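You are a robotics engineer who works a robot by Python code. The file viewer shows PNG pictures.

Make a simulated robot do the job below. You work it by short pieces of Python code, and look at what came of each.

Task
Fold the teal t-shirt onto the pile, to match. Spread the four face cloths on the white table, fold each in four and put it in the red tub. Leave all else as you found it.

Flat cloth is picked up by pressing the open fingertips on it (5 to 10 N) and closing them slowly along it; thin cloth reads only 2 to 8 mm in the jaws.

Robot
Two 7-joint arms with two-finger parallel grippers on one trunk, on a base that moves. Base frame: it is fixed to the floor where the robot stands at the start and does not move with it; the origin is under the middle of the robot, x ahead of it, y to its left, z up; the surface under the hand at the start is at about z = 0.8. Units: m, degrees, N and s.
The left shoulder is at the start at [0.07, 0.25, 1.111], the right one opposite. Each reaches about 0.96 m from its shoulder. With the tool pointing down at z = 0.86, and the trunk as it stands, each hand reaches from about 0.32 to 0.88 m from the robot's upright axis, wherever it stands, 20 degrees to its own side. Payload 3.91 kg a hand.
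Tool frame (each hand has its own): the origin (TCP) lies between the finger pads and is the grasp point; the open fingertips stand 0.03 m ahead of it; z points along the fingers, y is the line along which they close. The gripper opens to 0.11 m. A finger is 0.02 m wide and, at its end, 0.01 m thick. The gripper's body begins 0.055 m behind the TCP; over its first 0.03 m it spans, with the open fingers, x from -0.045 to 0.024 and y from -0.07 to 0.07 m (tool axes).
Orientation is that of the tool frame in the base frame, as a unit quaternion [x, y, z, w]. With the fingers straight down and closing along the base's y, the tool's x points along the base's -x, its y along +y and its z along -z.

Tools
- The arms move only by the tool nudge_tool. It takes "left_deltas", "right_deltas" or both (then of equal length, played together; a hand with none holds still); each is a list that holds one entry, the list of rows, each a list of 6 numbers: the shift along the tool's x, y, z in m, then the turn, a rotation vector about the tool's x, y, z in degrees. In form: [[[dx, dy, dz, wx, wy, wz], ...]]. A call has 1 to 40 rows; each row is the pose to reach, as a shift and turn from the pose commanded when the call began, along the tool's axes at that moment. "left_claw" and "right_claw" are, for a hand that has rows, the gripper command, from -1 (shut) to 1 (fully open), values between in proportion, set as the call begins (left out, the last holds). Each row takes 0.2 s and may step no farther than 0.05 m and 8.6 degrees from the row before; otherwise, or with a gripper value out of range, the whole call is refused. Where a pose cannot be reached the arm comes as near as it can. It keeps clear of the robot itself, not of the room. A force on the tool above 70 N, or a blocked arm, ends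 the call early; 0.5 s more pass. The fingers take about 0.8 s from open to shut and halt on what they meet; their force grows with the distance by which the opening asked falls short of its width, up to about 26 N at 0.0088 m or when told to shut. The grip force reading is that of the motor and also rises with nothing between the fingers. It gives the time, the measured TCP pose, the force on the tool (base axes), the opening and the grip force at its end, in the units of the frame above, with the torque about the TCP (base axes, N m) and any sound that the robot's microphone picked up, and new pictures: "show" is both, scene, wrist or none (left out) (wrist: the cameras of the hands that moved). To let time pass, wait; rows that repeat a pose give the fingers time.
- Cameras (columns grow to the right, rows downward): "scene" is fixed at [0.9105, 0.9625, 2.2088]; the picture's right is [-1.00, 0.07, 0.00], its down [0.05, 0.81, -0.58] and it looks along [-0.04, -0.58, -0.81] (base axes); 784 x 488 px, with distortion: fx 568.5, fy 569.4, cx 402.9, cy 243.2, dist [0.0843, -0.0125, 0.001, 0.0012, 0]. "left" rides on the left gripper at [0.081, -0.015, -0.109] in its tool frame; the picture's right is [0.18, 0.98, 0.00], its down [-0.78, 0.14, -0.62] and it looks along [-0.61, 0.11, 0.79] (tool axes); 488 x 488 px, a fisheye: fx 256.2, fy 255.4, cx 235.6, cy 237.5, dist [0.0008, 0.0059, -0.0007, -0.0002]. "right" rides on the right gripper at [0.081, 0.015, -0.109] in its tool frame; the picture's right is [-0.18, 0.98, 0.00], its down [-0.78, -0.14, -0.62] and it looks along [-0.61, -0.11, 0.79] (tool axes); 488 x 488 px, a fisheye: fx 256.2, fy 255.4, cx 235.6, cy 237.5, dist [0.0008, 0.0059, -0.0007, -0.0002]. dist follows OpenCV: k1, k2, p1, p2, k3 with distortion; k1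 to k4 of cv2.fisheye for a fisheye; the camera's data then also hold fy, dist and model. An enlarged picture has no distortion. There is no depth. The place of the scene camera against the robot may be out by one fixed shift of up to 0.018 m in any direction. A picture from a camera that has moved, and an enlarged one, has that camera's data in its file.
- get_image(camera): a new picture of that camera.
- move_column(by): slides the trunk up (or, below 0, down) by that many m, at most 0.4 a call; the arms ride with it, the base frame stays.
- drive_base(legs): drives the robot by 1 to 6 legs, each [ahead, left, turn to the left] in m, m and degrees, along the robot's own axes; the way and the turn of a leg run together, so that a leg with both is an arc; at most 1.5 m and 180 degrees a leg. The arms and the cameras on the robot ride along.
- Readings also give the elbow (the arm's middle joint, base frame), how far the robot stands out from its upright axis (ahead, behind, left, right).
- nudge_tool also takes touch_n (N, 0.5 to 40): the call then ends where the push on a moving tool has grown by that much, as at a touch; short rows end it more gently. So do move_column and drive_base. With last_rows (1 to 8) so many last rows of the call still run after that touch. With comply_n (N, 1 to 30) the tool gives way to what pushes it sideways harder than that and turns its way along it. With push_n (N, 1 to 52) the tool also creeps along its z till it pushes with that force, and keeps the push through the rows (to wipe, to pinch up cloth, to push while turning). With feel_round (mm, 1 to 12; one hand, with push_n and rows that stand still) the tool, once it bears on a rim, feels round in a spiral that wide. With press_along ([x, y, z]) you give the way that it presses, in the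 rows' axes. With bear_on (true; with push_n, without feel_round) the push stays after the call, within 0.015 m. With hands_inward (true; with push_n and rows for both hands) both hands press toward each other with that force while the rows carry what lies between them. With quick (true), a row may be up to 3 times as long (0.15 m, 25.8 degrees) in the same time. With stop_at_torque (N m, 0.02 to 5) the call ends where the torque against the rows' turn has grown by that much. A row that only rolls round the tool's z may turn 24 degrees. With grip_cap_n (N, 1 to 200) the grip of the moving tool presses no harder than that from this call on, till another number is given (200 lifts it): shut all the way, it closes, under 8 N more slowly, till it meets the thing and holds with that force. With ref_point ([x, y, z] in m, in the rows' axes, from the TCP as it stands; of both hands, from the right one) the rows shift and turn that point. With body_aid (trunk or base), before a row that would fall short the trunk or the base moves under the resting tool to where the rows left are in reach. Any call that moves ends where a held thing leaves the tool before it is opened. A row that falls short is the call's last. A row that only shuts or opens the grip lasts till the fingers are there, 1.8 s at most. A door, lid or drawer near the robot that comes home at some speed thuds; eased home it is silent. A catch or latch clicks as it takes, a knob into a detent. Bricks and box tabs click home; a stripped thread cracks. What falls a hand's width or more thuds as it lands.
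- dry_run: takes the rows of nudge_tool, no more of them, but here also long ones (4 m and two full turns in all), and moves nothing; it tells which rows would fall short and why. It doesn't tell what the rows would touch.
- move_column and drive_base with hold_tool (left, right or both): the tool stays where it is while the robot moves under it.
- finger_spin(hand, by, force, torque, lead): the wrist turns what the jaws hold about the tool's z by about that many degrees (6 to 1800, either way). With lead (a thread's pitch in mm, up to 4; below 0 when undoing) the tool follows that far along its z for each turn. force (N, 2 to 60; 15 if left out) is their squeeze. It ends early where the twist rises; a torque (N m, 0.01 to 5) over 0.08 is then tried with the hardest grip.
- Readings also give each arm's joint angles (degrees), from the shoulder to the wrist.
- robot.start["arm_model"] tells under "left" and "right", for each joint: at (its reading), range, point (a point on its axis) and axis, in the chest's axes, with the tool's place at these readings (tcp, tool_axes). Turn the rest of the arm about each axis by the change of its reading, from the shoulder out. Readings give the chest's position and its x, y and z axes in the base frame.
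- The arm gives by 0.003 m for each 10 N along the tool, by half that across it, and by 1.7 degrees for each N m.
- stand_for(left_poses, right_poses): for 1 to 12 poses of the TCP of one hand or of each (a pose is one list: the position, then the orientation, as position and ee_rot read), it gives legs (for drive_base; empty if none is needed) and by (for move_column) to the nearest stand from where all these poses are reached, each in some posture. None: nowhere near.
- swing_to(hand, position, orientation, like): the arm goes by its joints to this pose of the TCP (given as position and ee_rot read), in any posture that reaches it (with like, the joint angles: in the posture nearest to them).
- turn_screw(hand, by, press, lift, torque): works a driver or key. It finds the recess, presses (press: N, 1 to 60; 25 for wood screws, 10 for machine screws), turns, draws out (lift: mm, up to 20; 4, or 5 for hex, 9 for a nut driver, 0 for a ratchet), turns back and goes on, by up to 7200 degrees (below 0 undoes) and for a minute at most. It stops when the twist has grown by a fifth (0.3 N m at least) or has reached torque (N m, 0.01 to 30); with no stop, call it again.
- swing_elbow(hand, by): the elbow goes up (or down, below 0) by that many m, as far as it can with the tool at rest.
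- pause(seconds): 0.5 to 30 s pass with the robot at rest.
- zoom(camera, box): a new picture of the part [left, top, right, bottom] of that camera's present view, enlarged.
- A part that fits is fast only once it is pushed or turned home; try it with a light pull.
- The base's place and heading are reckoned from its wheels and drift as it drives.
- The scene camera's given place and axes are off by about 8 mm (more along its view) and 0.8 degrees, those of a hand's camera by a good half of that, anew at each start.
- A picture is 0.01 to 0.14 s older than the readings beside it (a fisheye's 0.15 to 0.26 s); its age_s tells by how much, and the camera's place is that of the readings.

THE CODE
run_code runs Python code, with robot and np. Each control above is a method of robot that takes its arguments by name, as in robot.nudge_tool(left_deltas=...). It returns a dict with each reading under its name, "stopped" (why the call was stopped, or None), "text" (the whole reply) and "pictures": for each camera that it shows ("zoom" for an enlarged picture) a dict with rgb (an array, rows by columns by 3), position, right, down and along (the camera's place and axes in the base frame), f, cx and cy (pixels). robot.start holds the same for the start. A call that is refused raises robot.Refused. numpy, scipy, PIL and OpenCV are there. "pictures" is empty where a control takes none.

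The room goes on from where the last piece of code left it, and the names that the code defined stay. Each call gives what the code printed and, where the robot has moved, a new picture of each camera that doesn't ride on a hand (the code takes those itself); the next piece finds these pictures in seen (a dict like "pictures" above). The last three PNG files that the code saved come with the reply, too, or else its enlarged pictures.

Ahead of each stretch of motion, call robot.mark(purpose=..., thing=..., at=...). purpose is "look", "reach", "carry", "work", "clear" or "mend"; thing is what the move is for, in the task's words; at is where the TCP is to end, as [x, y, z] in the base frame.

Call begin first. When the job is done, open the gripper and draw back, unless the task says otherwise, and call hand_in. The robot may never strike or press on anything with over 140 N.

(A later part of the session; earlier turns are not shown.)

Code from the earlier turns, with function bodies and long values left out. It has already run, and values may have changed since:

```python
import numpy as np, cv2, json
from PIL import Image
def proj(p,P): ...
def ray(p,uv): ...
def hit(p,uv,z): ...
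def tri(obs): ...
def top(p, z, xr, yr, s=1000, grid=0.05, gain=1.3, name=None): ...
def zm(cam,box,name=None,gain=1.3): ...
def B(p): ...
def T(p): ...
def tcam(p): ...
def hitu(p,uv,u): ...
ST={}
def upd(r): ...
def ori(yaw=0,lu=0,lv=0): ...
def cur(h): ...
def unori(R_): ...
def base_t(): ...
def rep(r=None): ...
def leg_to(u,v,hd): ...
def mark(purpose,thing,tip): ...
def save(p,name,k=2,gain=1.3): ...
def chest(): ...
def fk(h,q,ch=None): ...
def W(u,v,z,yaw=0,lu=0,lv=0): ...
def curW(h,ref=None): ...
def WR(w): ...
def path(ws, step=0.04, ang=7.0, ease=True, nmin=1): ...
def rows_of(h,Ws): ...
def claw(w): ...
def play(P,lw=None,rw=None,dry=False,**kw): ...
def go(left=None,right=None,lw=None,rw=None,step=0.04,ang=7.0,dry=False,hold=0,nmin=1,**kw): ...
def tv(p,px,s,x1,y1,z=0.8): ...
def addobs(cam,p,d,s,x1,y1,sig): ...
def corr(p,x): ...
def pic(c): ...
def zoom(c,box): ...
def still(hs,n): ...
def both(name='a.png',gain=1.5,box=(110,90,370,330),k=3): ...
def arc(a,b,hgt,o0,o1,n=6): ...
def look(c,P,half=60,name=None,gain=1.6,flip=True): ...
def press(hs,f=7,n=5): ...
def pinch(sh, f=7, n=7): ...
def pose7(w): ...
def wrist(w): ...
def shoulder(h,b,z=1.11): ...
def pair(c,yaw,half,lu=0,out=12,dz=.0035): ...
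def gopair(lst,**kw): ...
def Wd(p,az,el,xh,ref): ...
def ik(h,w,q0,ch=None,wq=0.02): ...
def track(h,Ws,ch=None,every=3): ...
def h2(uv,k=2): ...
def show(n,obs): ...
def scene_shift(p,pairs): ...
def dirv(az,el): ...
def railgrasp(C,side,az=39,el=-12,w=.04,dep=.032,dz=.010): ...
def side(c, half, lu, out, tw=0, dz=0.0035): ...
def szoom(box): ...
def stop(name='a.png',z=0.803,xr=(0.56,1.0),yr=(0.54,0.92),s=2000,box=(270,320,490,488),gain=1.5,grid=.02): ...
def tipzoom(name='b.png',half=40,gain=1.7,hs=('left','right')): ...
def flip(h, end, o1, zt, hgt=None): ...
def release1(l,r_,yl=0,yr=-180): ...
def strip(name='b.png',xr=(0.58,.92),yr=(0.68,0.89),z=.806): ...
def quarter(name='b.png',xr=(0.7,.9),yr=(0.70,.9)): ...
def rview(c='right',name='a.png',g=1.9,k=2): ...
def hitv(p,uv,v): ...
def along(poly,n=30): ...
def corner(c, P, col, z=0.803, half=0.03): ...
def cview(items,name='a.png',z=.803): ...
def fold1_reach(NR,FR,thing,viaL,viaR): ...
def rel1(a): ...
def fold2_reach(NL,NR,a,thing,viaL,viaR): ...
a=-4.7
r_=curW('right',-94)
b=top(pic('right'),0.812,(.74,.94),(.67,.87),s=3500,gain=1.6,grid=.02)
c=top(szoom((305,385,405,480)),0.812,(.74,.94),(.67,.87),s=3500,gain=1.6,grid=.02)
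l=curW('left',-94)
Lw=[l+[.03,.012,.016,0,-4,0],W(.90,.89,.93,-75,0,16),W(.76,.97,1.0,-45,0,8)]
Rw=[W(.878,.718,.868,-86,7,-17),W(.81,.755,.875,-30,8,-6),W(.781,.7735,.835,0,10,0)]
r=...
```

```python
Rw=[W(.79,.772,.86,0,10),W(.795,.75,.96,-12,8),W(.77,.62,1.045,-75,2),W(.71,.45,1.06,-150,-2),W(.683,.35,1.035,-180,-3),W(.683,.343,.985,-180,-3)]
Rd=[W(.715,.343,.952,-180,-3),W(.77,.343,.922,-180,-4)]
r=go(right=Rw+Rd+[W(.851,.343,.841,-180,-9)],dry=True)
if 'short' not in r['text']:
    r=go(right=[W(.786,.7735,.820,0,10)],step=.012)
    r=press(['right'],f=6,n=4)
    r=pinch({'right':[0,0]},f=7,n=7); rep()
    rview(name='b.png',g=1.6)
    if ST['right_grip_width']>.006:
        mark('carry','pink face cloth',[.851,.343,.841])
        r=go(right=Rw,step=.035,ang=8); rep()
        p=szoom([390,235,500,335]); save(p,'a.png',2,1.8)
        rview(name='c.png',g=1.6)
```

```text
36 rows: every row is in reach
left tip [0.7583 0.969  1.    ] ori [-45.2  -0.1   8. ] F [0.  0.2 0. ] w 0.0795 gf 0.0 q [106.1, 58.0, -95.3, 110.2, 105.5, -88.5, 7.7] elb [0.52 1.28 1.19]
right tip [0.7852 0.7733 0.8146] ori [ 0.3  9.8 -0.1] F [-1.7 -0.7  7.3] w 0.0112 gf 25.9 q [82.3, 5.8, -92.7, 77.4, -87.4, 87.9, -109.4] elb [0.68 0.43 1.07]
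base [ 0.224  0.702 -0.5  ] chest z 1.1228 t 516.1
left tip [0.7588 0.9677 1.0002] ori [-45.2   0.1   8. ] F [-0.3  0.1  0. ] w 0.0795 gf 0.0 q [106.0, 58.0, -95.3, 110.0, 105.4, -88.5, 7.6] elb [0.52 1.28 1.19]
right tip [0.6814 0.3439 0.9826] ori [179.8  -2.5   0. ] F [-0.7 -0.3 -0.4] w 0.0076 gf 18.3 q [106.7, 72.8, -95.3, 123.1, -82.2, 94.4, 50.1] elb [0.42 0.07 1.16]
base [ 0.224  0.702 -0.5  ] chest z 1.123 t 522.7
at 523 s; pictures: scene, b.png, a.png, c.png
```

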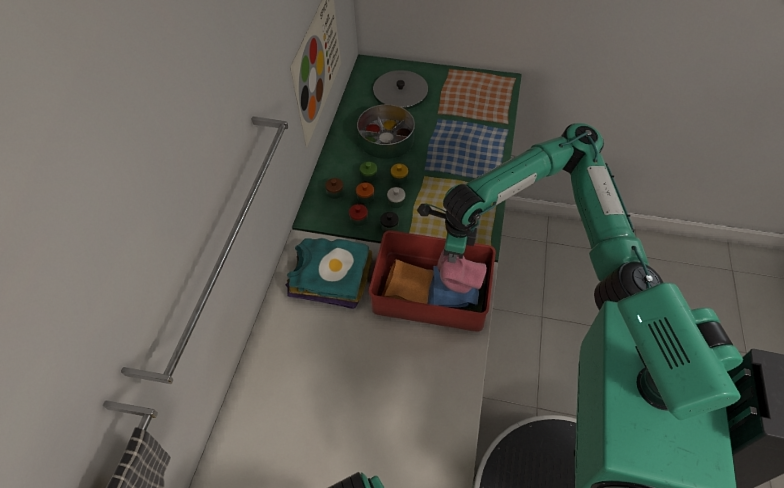

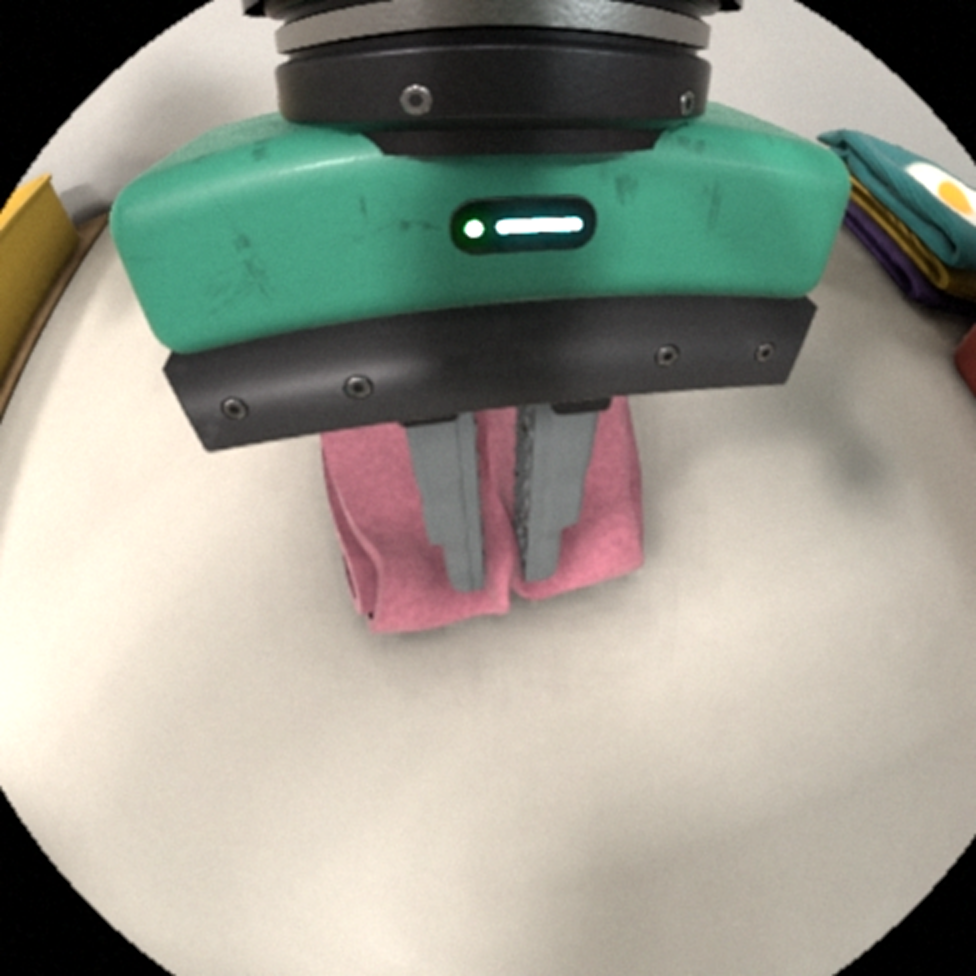

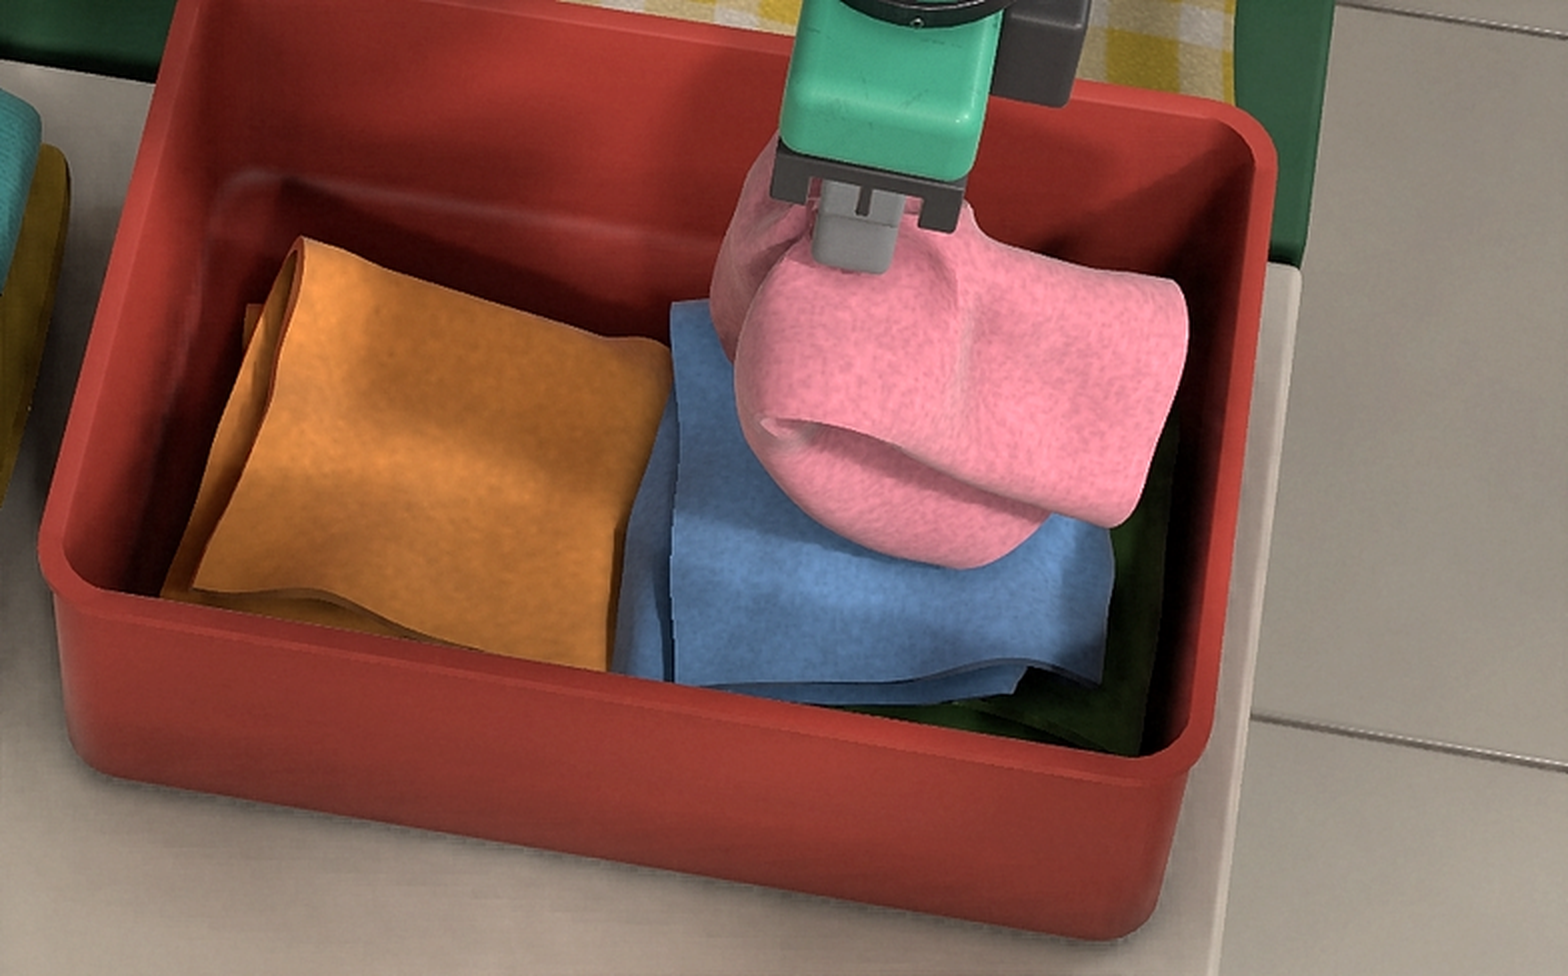

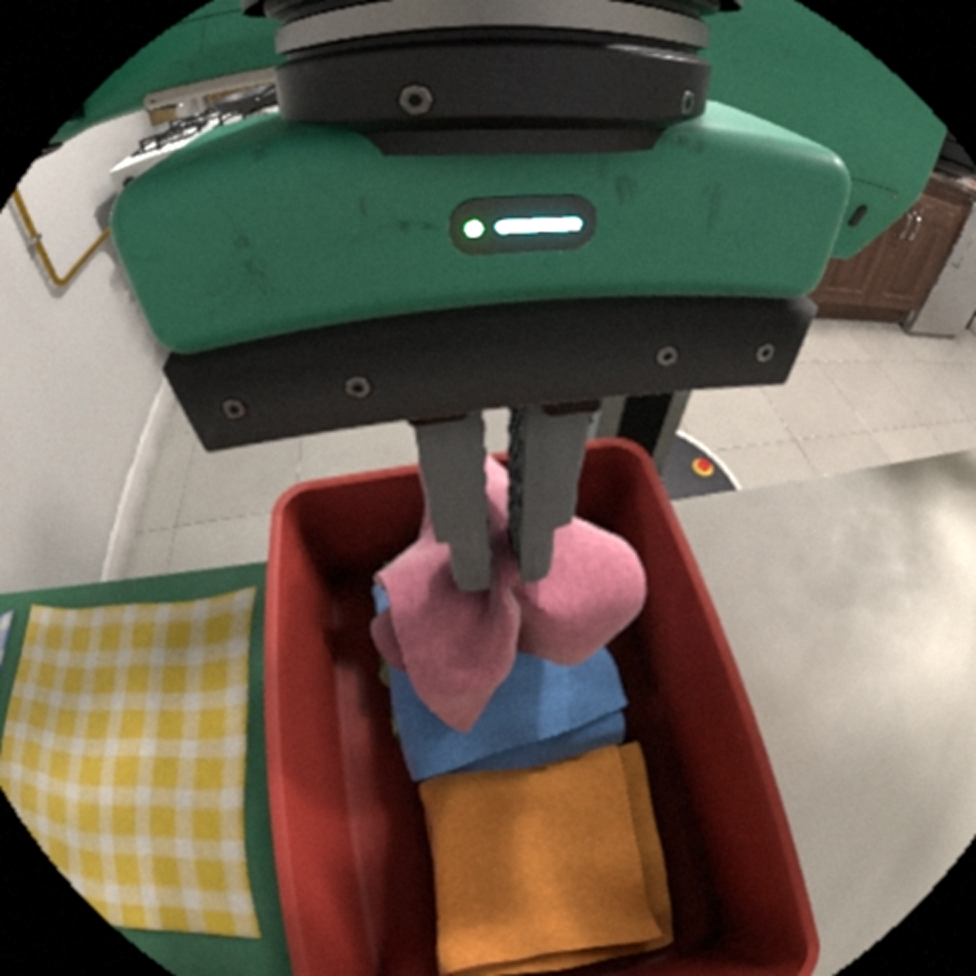

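```python
r=go(right=[W(.688,.343,.958,-180,-2),W(.72,.343,.935,-180,-2),W(.775,.343,.912,-180,-3)],step=.02); rep()
p=szoom([385,235,495,335]); save(p,'a.png',2,1.8)
rview(name='c.png',g=1.7)
```

```text
left tip [0.7588 0.9678 1.0001] ori [-45.2   0.1   8. ] F [-0.3  0.1  0. ] w 0.0795 gf 0.1 q [106.1, 58.0, -95.3, 110.1, 105.4, -88.5, 7.6] elb [0.52 1.28 1.19]
right tip [0.7765 0.343  0.9121] ori [-179.8   -3.1    0.2] F [-0.9 -0.  -0.3] w 0.0076 gf 18.4 q [99.5, 63.3, -100.3, 108.2, -89.0, 84.7, 43.9] elb [0.48 0.1  1.15]
base [ 0.224  0.702 -0.5  ] chest z 1.1228 t 524.7
at 525 s; pictures: scene, a.png, c.png
```

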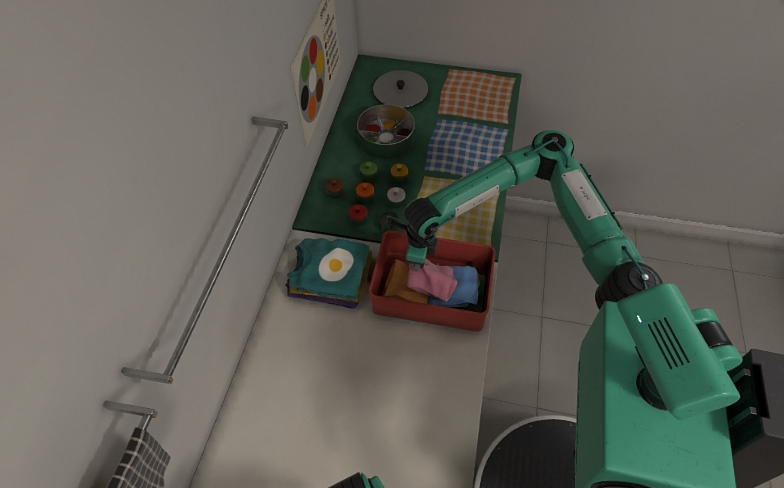

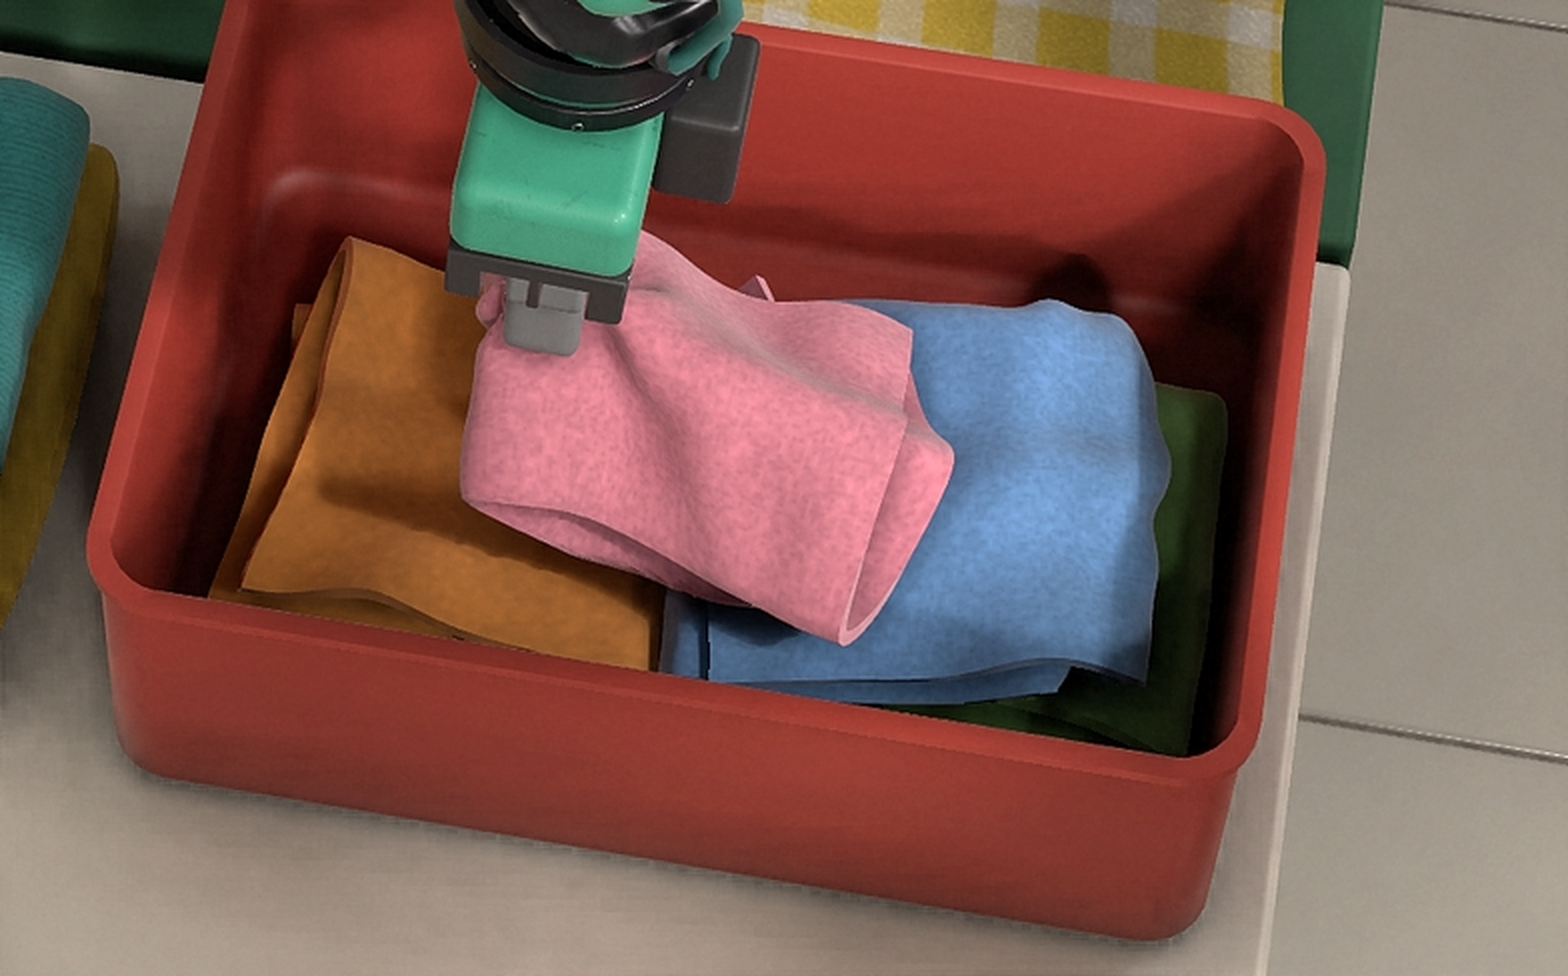

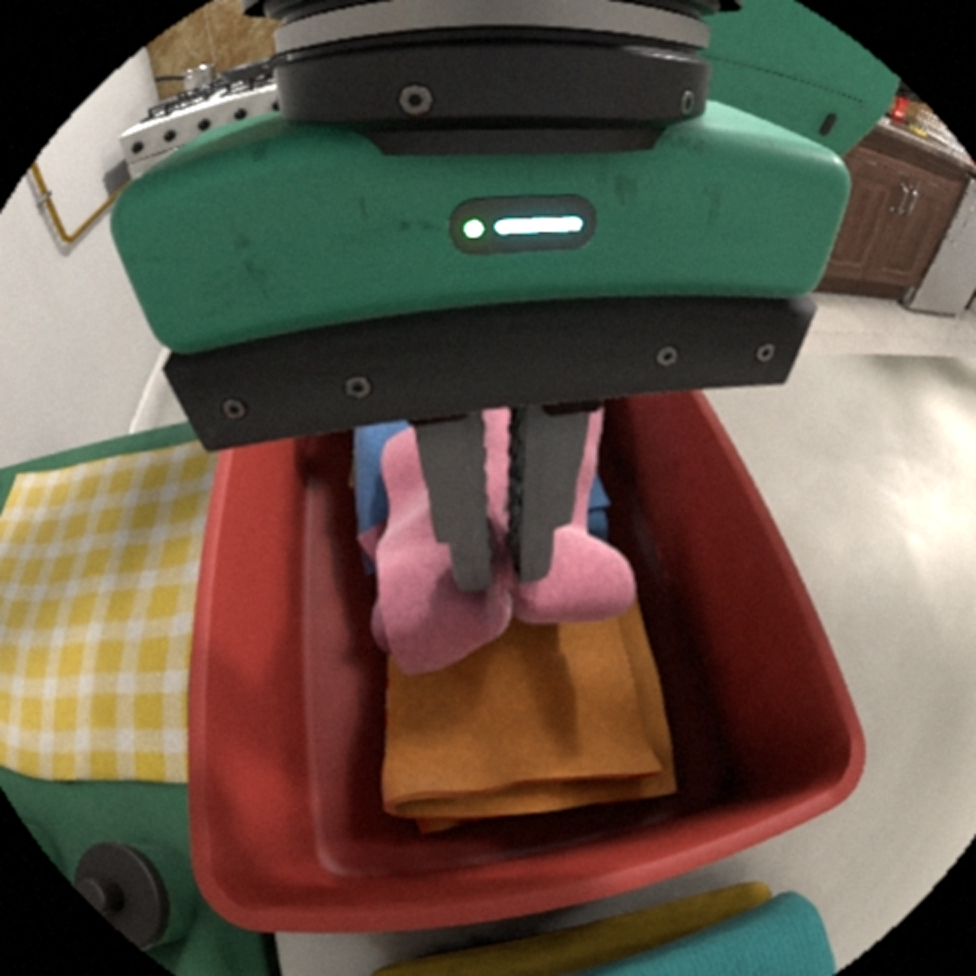

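```python
r=go(right=[W(.812,.343,.888,-180,-5),W(.84,.343,.862,-180,-8),W(.85,.343,.841,-180,-9)],step=.018); rep()
p=szoom([375,235,485,335]); save(p,'a.png',2,1.8)
rview(name='c.png',g=1.7)
```

```text
left tip [0.7584 0.968  1.0004] ori [-45.2  -0.1   8. ] F [-0.3  0.   0.1] w 0.0795 gf 0.2 q [106.2, 58.0, -95.2, 110.1, 105.5, -88.6, 7.6] elb [0.52 1.28 1.18]
right tip [0.8491 0.3426 0.843 ] ori [179.7  -9.1  -0.3] F [-1.9 -0.2  4.3] w 0.0076 gf 18.2 q [93.1, 57.2, -103.1, 97.6, -95.7, 72.1, 41.5] elb [0.52 0.12 1.13]
base [ 0.224  0.702 -0.5  ] chest z 1.1219 t 526.7
at 527 s; pictures: scene, a.png, c.png
```

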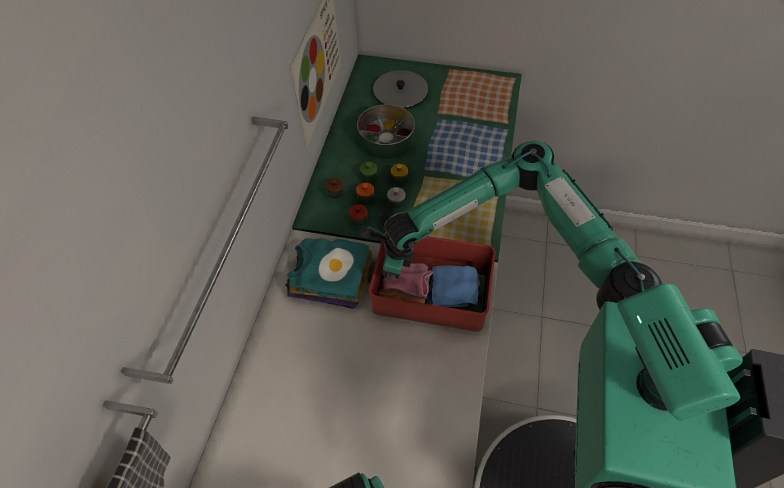

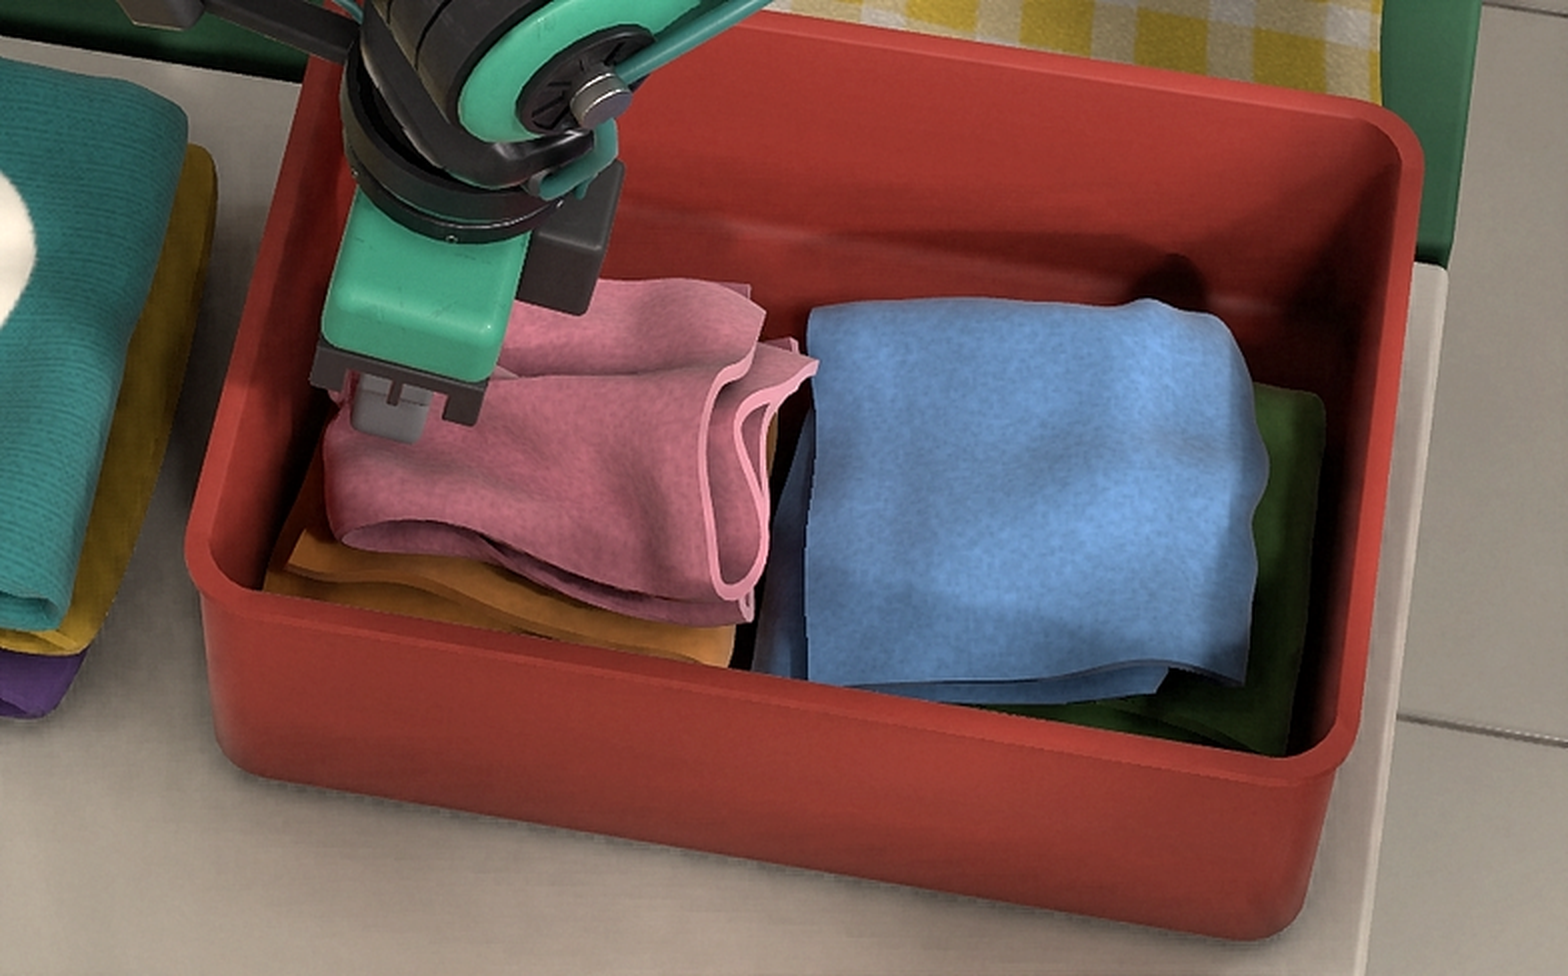

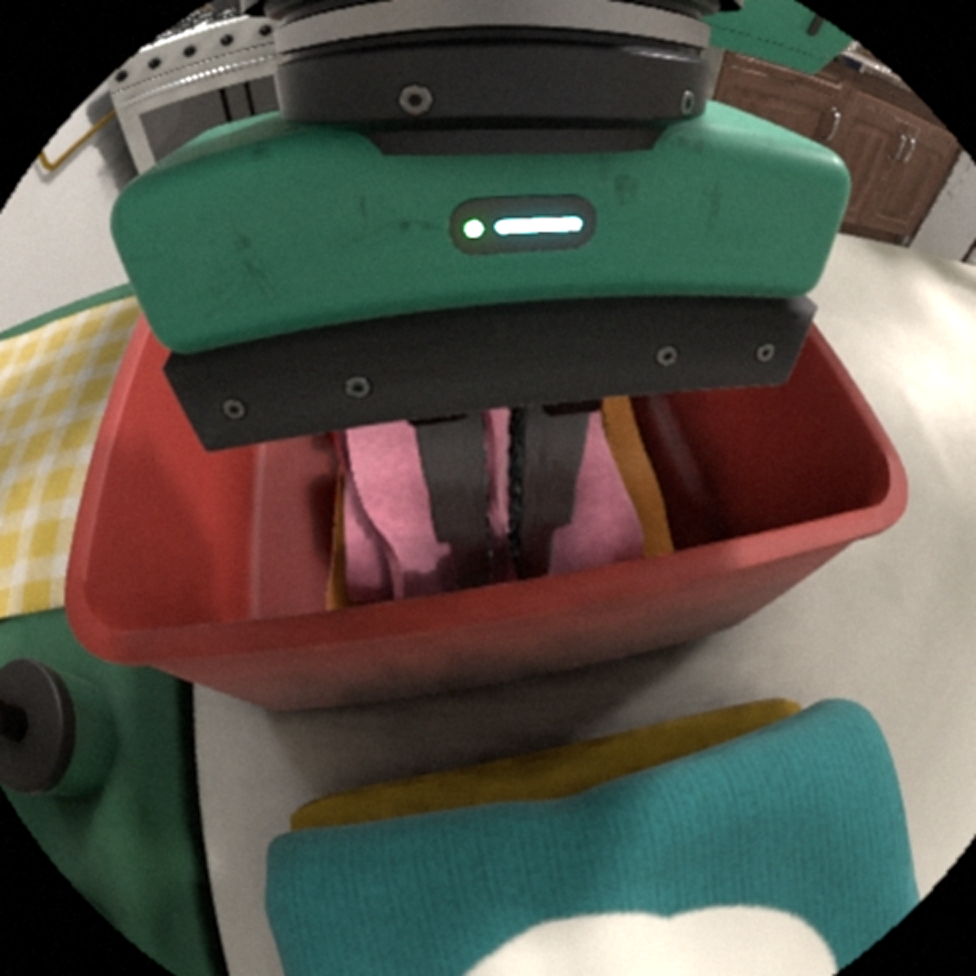

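```python
w=curW('right',-180)
mark('clear','pink face cloth',[.82,.343,.94])
r=play({'right':[w+[0,0,-.0016*(i+1),0,0,0] for i in range(4)]},rw=.056); rep()
r=go(right=[W(.846,.343,.875,-180,-9),W(.815,.343,.94,-180,-6)],step=.03)
p=szoom([375,235,485,335]); save(p,'a.png',2,1.8)
zr=look('right',np.array([.79,.343,.84]),95); im=np.clip(zr['rgb']*1.8,0,255).astype(np.uint8); Image.fromarray(cv2.resize(im,None,fx=2,fy=2,interpolation=cv2.INTER_CUBIC)).save('b.png')
```

```text
left tip [0.7587 0.9681 1.0002] ori [-45.2  -0.1   8. ] F [-0.2 -0.   0.1] w 0.0795 gf 0.0 q [106.1, 58.0, -95.2, 110.1, 105.5, -88.6, 7.6] elb [0.52 1.28 1.18]
right tip [0.8504 0.3433 0.8372] ori [ 1.797e+02 -9.200e+00 -1.000e-01] F [ 0.4 -0.2  5.4] w 0.0554 gf 0.1 q [92.6, 56.9, -103.2, 97.4, -96.3, 71.6, 41.8] elb [0.52 0.13 1.13]
base [ 0.224  0.702 -0.5  ] chest z 1.1219 t 528.0
at 529 s; pictures: scene, a.png, b.png
```

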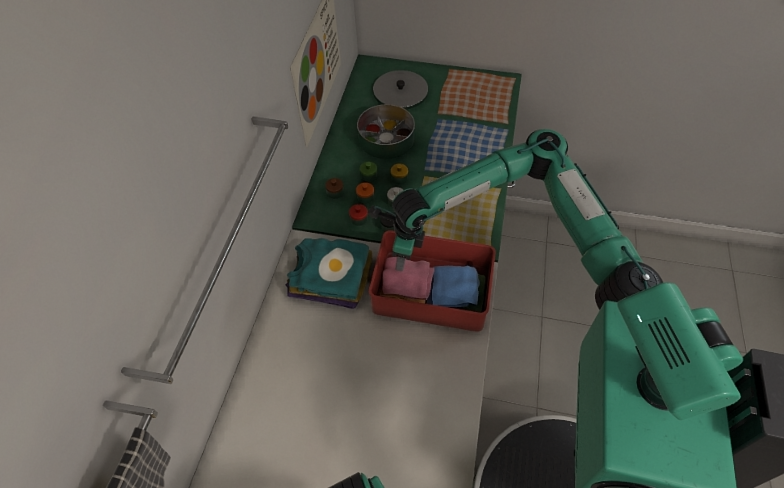

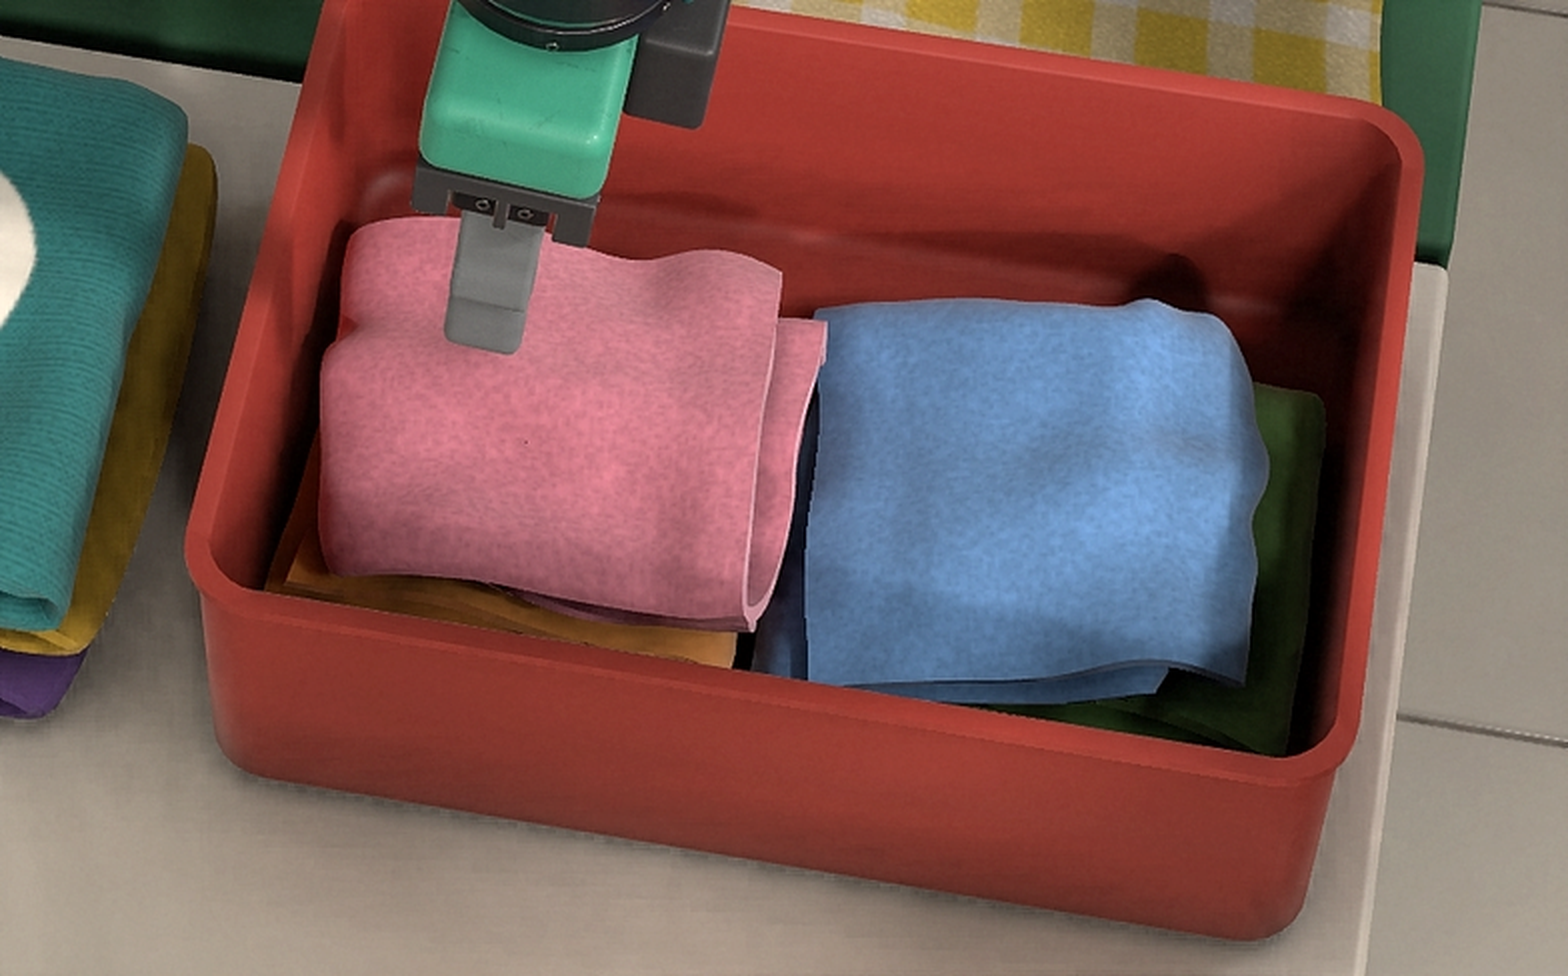

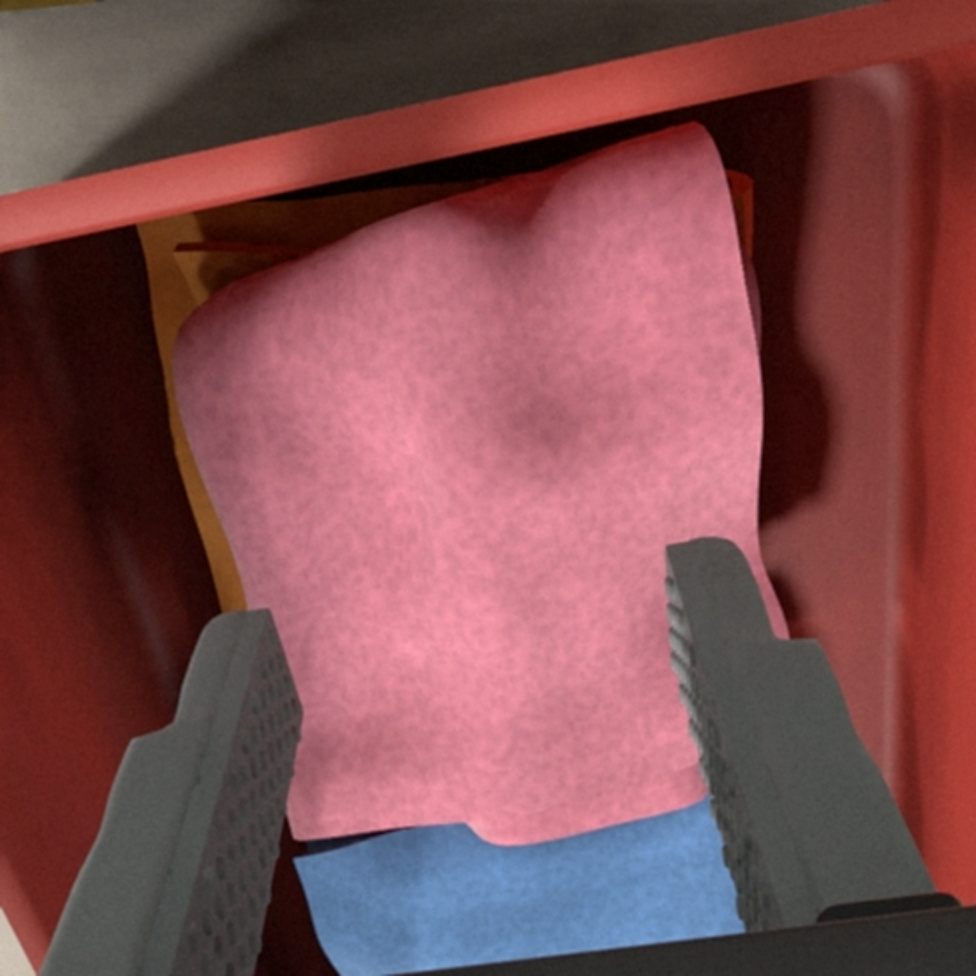

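```python
zs=szoom([405,255,455,305]); save(zs,'a.png',2,2.0)
zr=look('right',np.array([.73,.343,.845]),60); im=np.clip(zr['rgb']*1.8,0,255).astype(np.uint8); Image.fromarray(cv2.resize(im,None,fx=2,fy=2,interpolation=cv2.INTER_CUBIC)).save('b.png')
zl=look('left',np.array([.73,.343,.86]),40); im=np.clip(zl['rgb']*1.8,0,255).astype(np.uint8)[::-1,::-1]; Image.fromarray(cv2.resize(im,None,fx=2,fy=2,interpolation=cv2.INTER_CUBIC)).save('c.png')
```

```text
at 529 s; pictures: a.png, b.png, c.png
```

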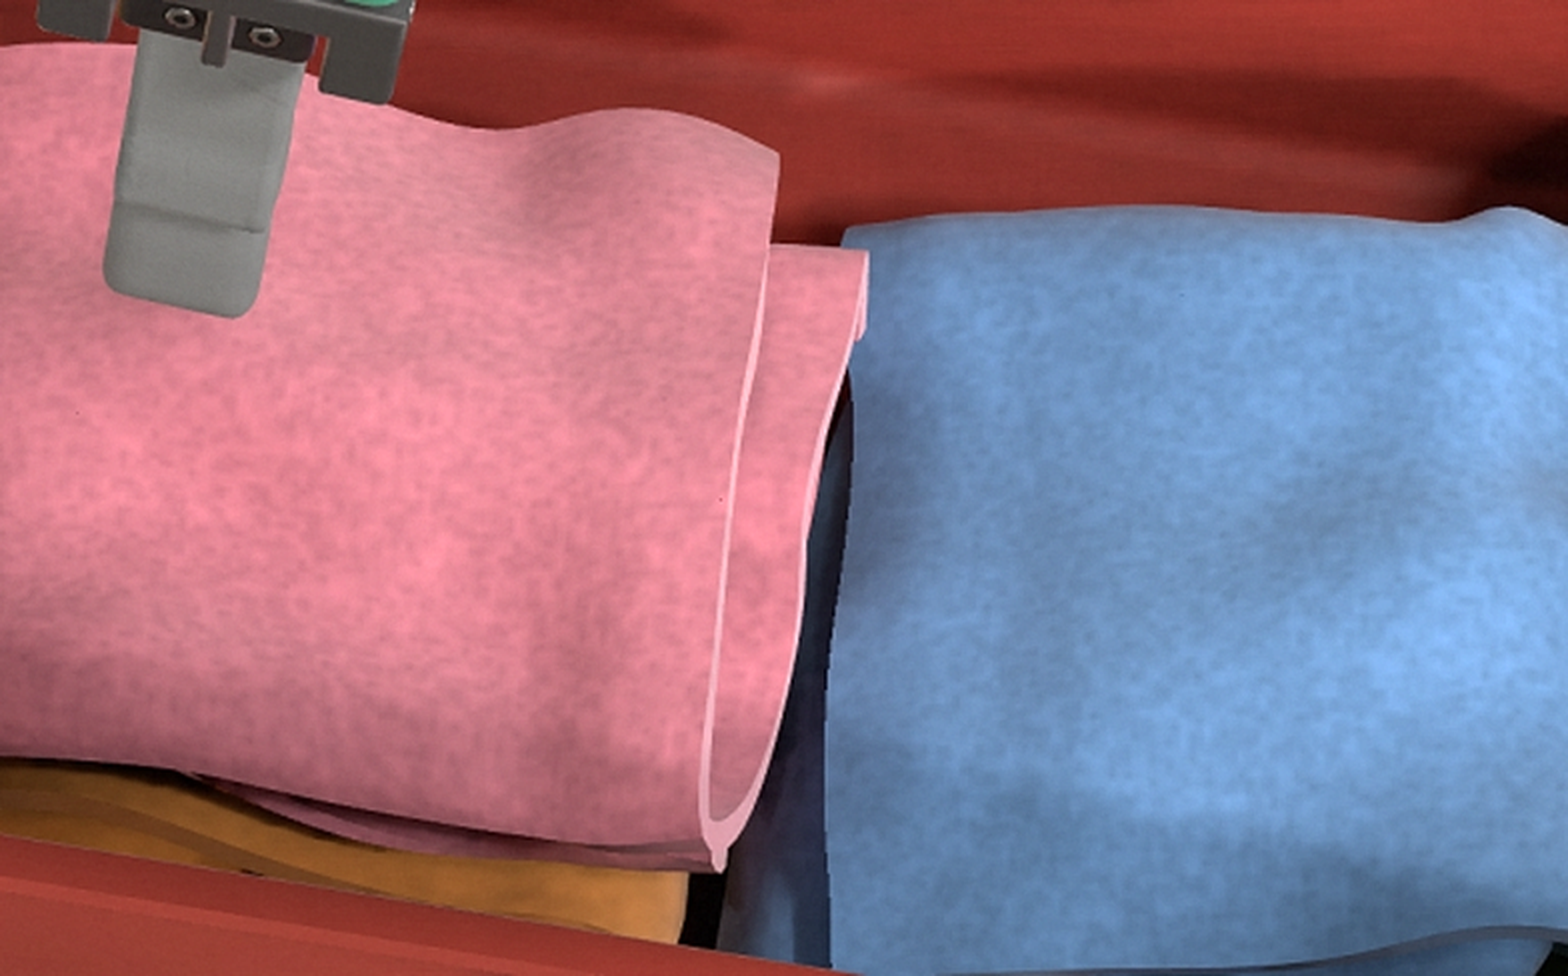

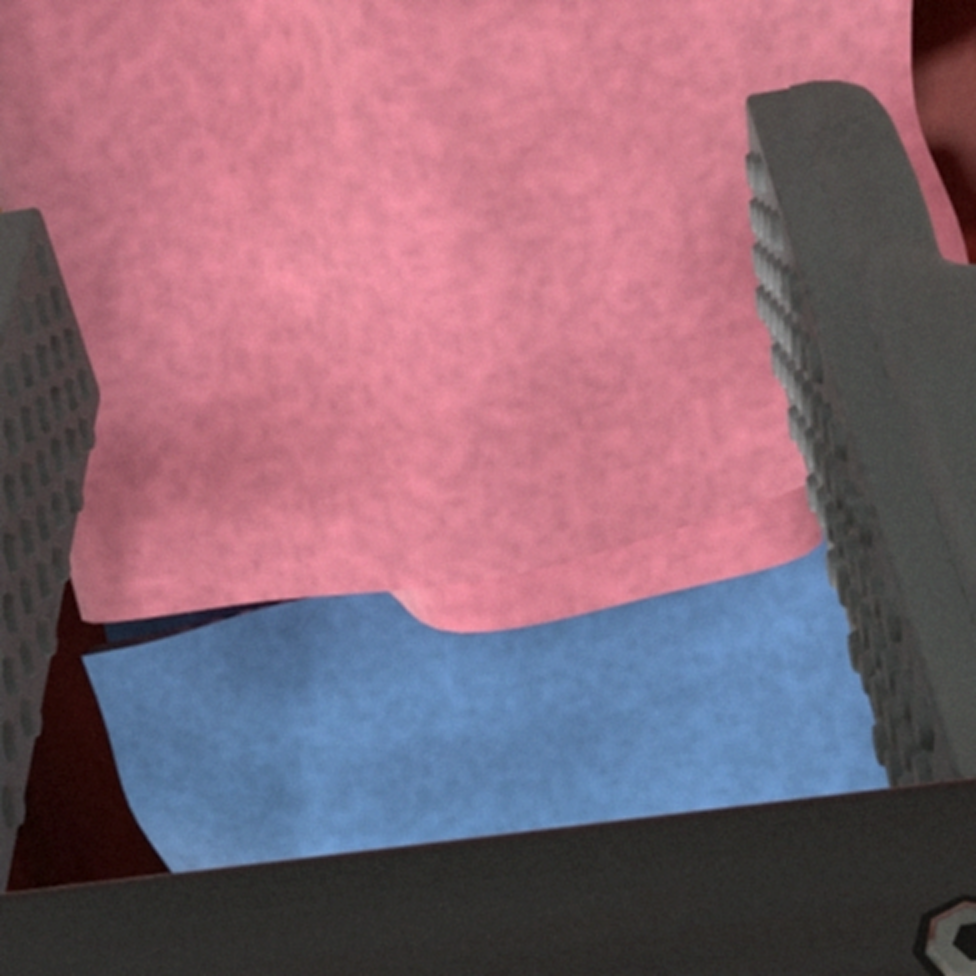

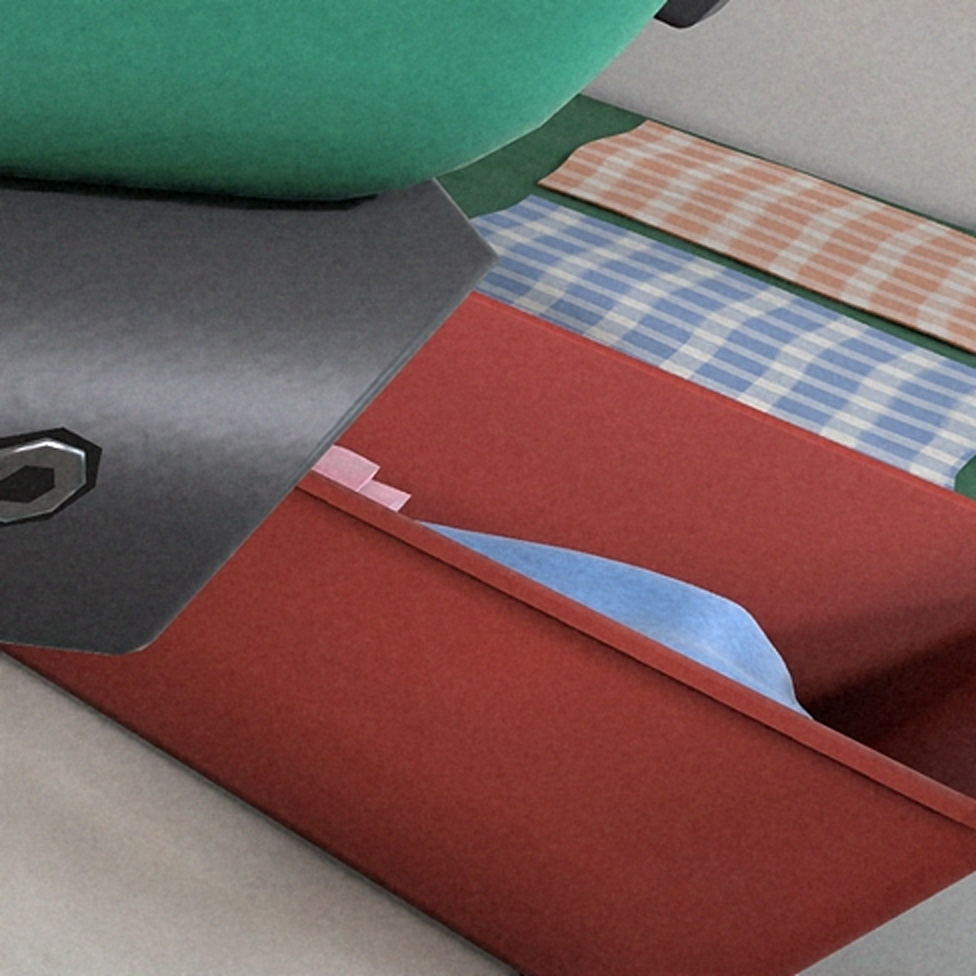

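```python
fl=lambda x,y:np.array([487.5-x/2,487.5-y/2])
print('pink A1 corner',tri([(zs,np.array([779,155])/2),(zl,fl(380,465))]))
print('pink A2 bend',tri([(zs,np.array([867,253])/2),(zl,fl(411,495))]))
print('pink A1 corner r',tri([(zs,np.array([779,155])/2),(zr,np.array([88,620])/2)]))
print('blue far-right',tri([(zs,np.array([845,232])/2),(zr,np.array([84,657])/2)]))
for x,y in((720,595),(600,555),(500,535)):
    print([hitv(zl,fl(x,y),v).round(3) for v in(.29,.31,.34)])
print(zr['position'],zl['position'])
```

```text
pink A1 corner (array([0.74589753, 0.29024319, 0.85706231]), [0.004434565931666588, 0.004434565931666593])
pink A2 bend (array([0.73069017, 0.3047826 , 0.85800702]), [0.00438665640476859, 0.004386656404768527])
pink A1 corner r (array([0.75516076, 0.36364142, 0.93687048]), [0.02684711841092942, 0.026847118410929332])
blue far-right (array([0.74454709, 0.36817269, 0.9277293 ]), [0.026507878923961815, 0.02650787892396167])
[array([0.649, 0.29 , 0.868]), array([0.65 , 0.31 , 0.875]), array([0.652, 0.34 , 0.886])]
[array([0.681, 0.29 , 0.863]), array([0.681, 0.31 , 0.87 ]), array([0.682, 0.34 , 0.881])]
[array([0.706, 0.29 , 0.854]), array([0.706, 0.31 , 0.862]), array([0.706, 0.34 , 0.873])]
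[0.88507451 0.32964572 1.08552822] [0.69746621 1.02664115 1.12761431]
at 529 s; pictures: none, as the robot has not moved
```

```python
Rw=[W(.77,.27,.975,-180,-3,-4),W(.70,.165,.97,-180,0,-10)]
r=go(right=Rw,dry=True)
if 'short' not in r['text']:
    mark('clear','red tub',[.70,.165,.97]); r=go(right=Rw,rw=.08); rep()
    zr=look('right',np.array([.72,.31,.84]),110); im=np.clip(zr['rgb']*2.0,0,255).astype(np.uint8); Image.fromarray(cv2.resize(im,None,fx=2,fy=2,interpolation=cv2.INTER_CUBIC)).save('a.png')
    zb=look('right',np.array([.665,.30,.845]),60); save(zb,'b.png',2,2.2)
    zp=look('right',np.array([.80,.30,.845]),65); save(zp,'c.png',2,2.2)
```

```text
7 rows: every row is in reach
left tip [0.7588 0.9674 1.0002] ori [-45.   0.   8.] F [-0.2  0.3  0.1] w 0.0795 gf 0.0 q [105.9, 58.0, -95.3, 110.0, 105.4, -88.4, 7.5] elb [0.52 1.28 1.19]
right tip [0.6996 0.1642 0.9693] ori [-1.799e+02 -1.000e-01 -1.000e+01] F [-0.7 -0.1 -0.4] w 0.0804 gf 0.0 q [101.8, 85.3, -93.1, 100.1, -77.9, 95.5, 15.4] elb [0.34 0.05 1.13]
base [ 0.224  0.702 -0.5  ] chest z 1.1238 t 531.0
at 531 s; pictures: scene, a.png, b.png, c.png
```

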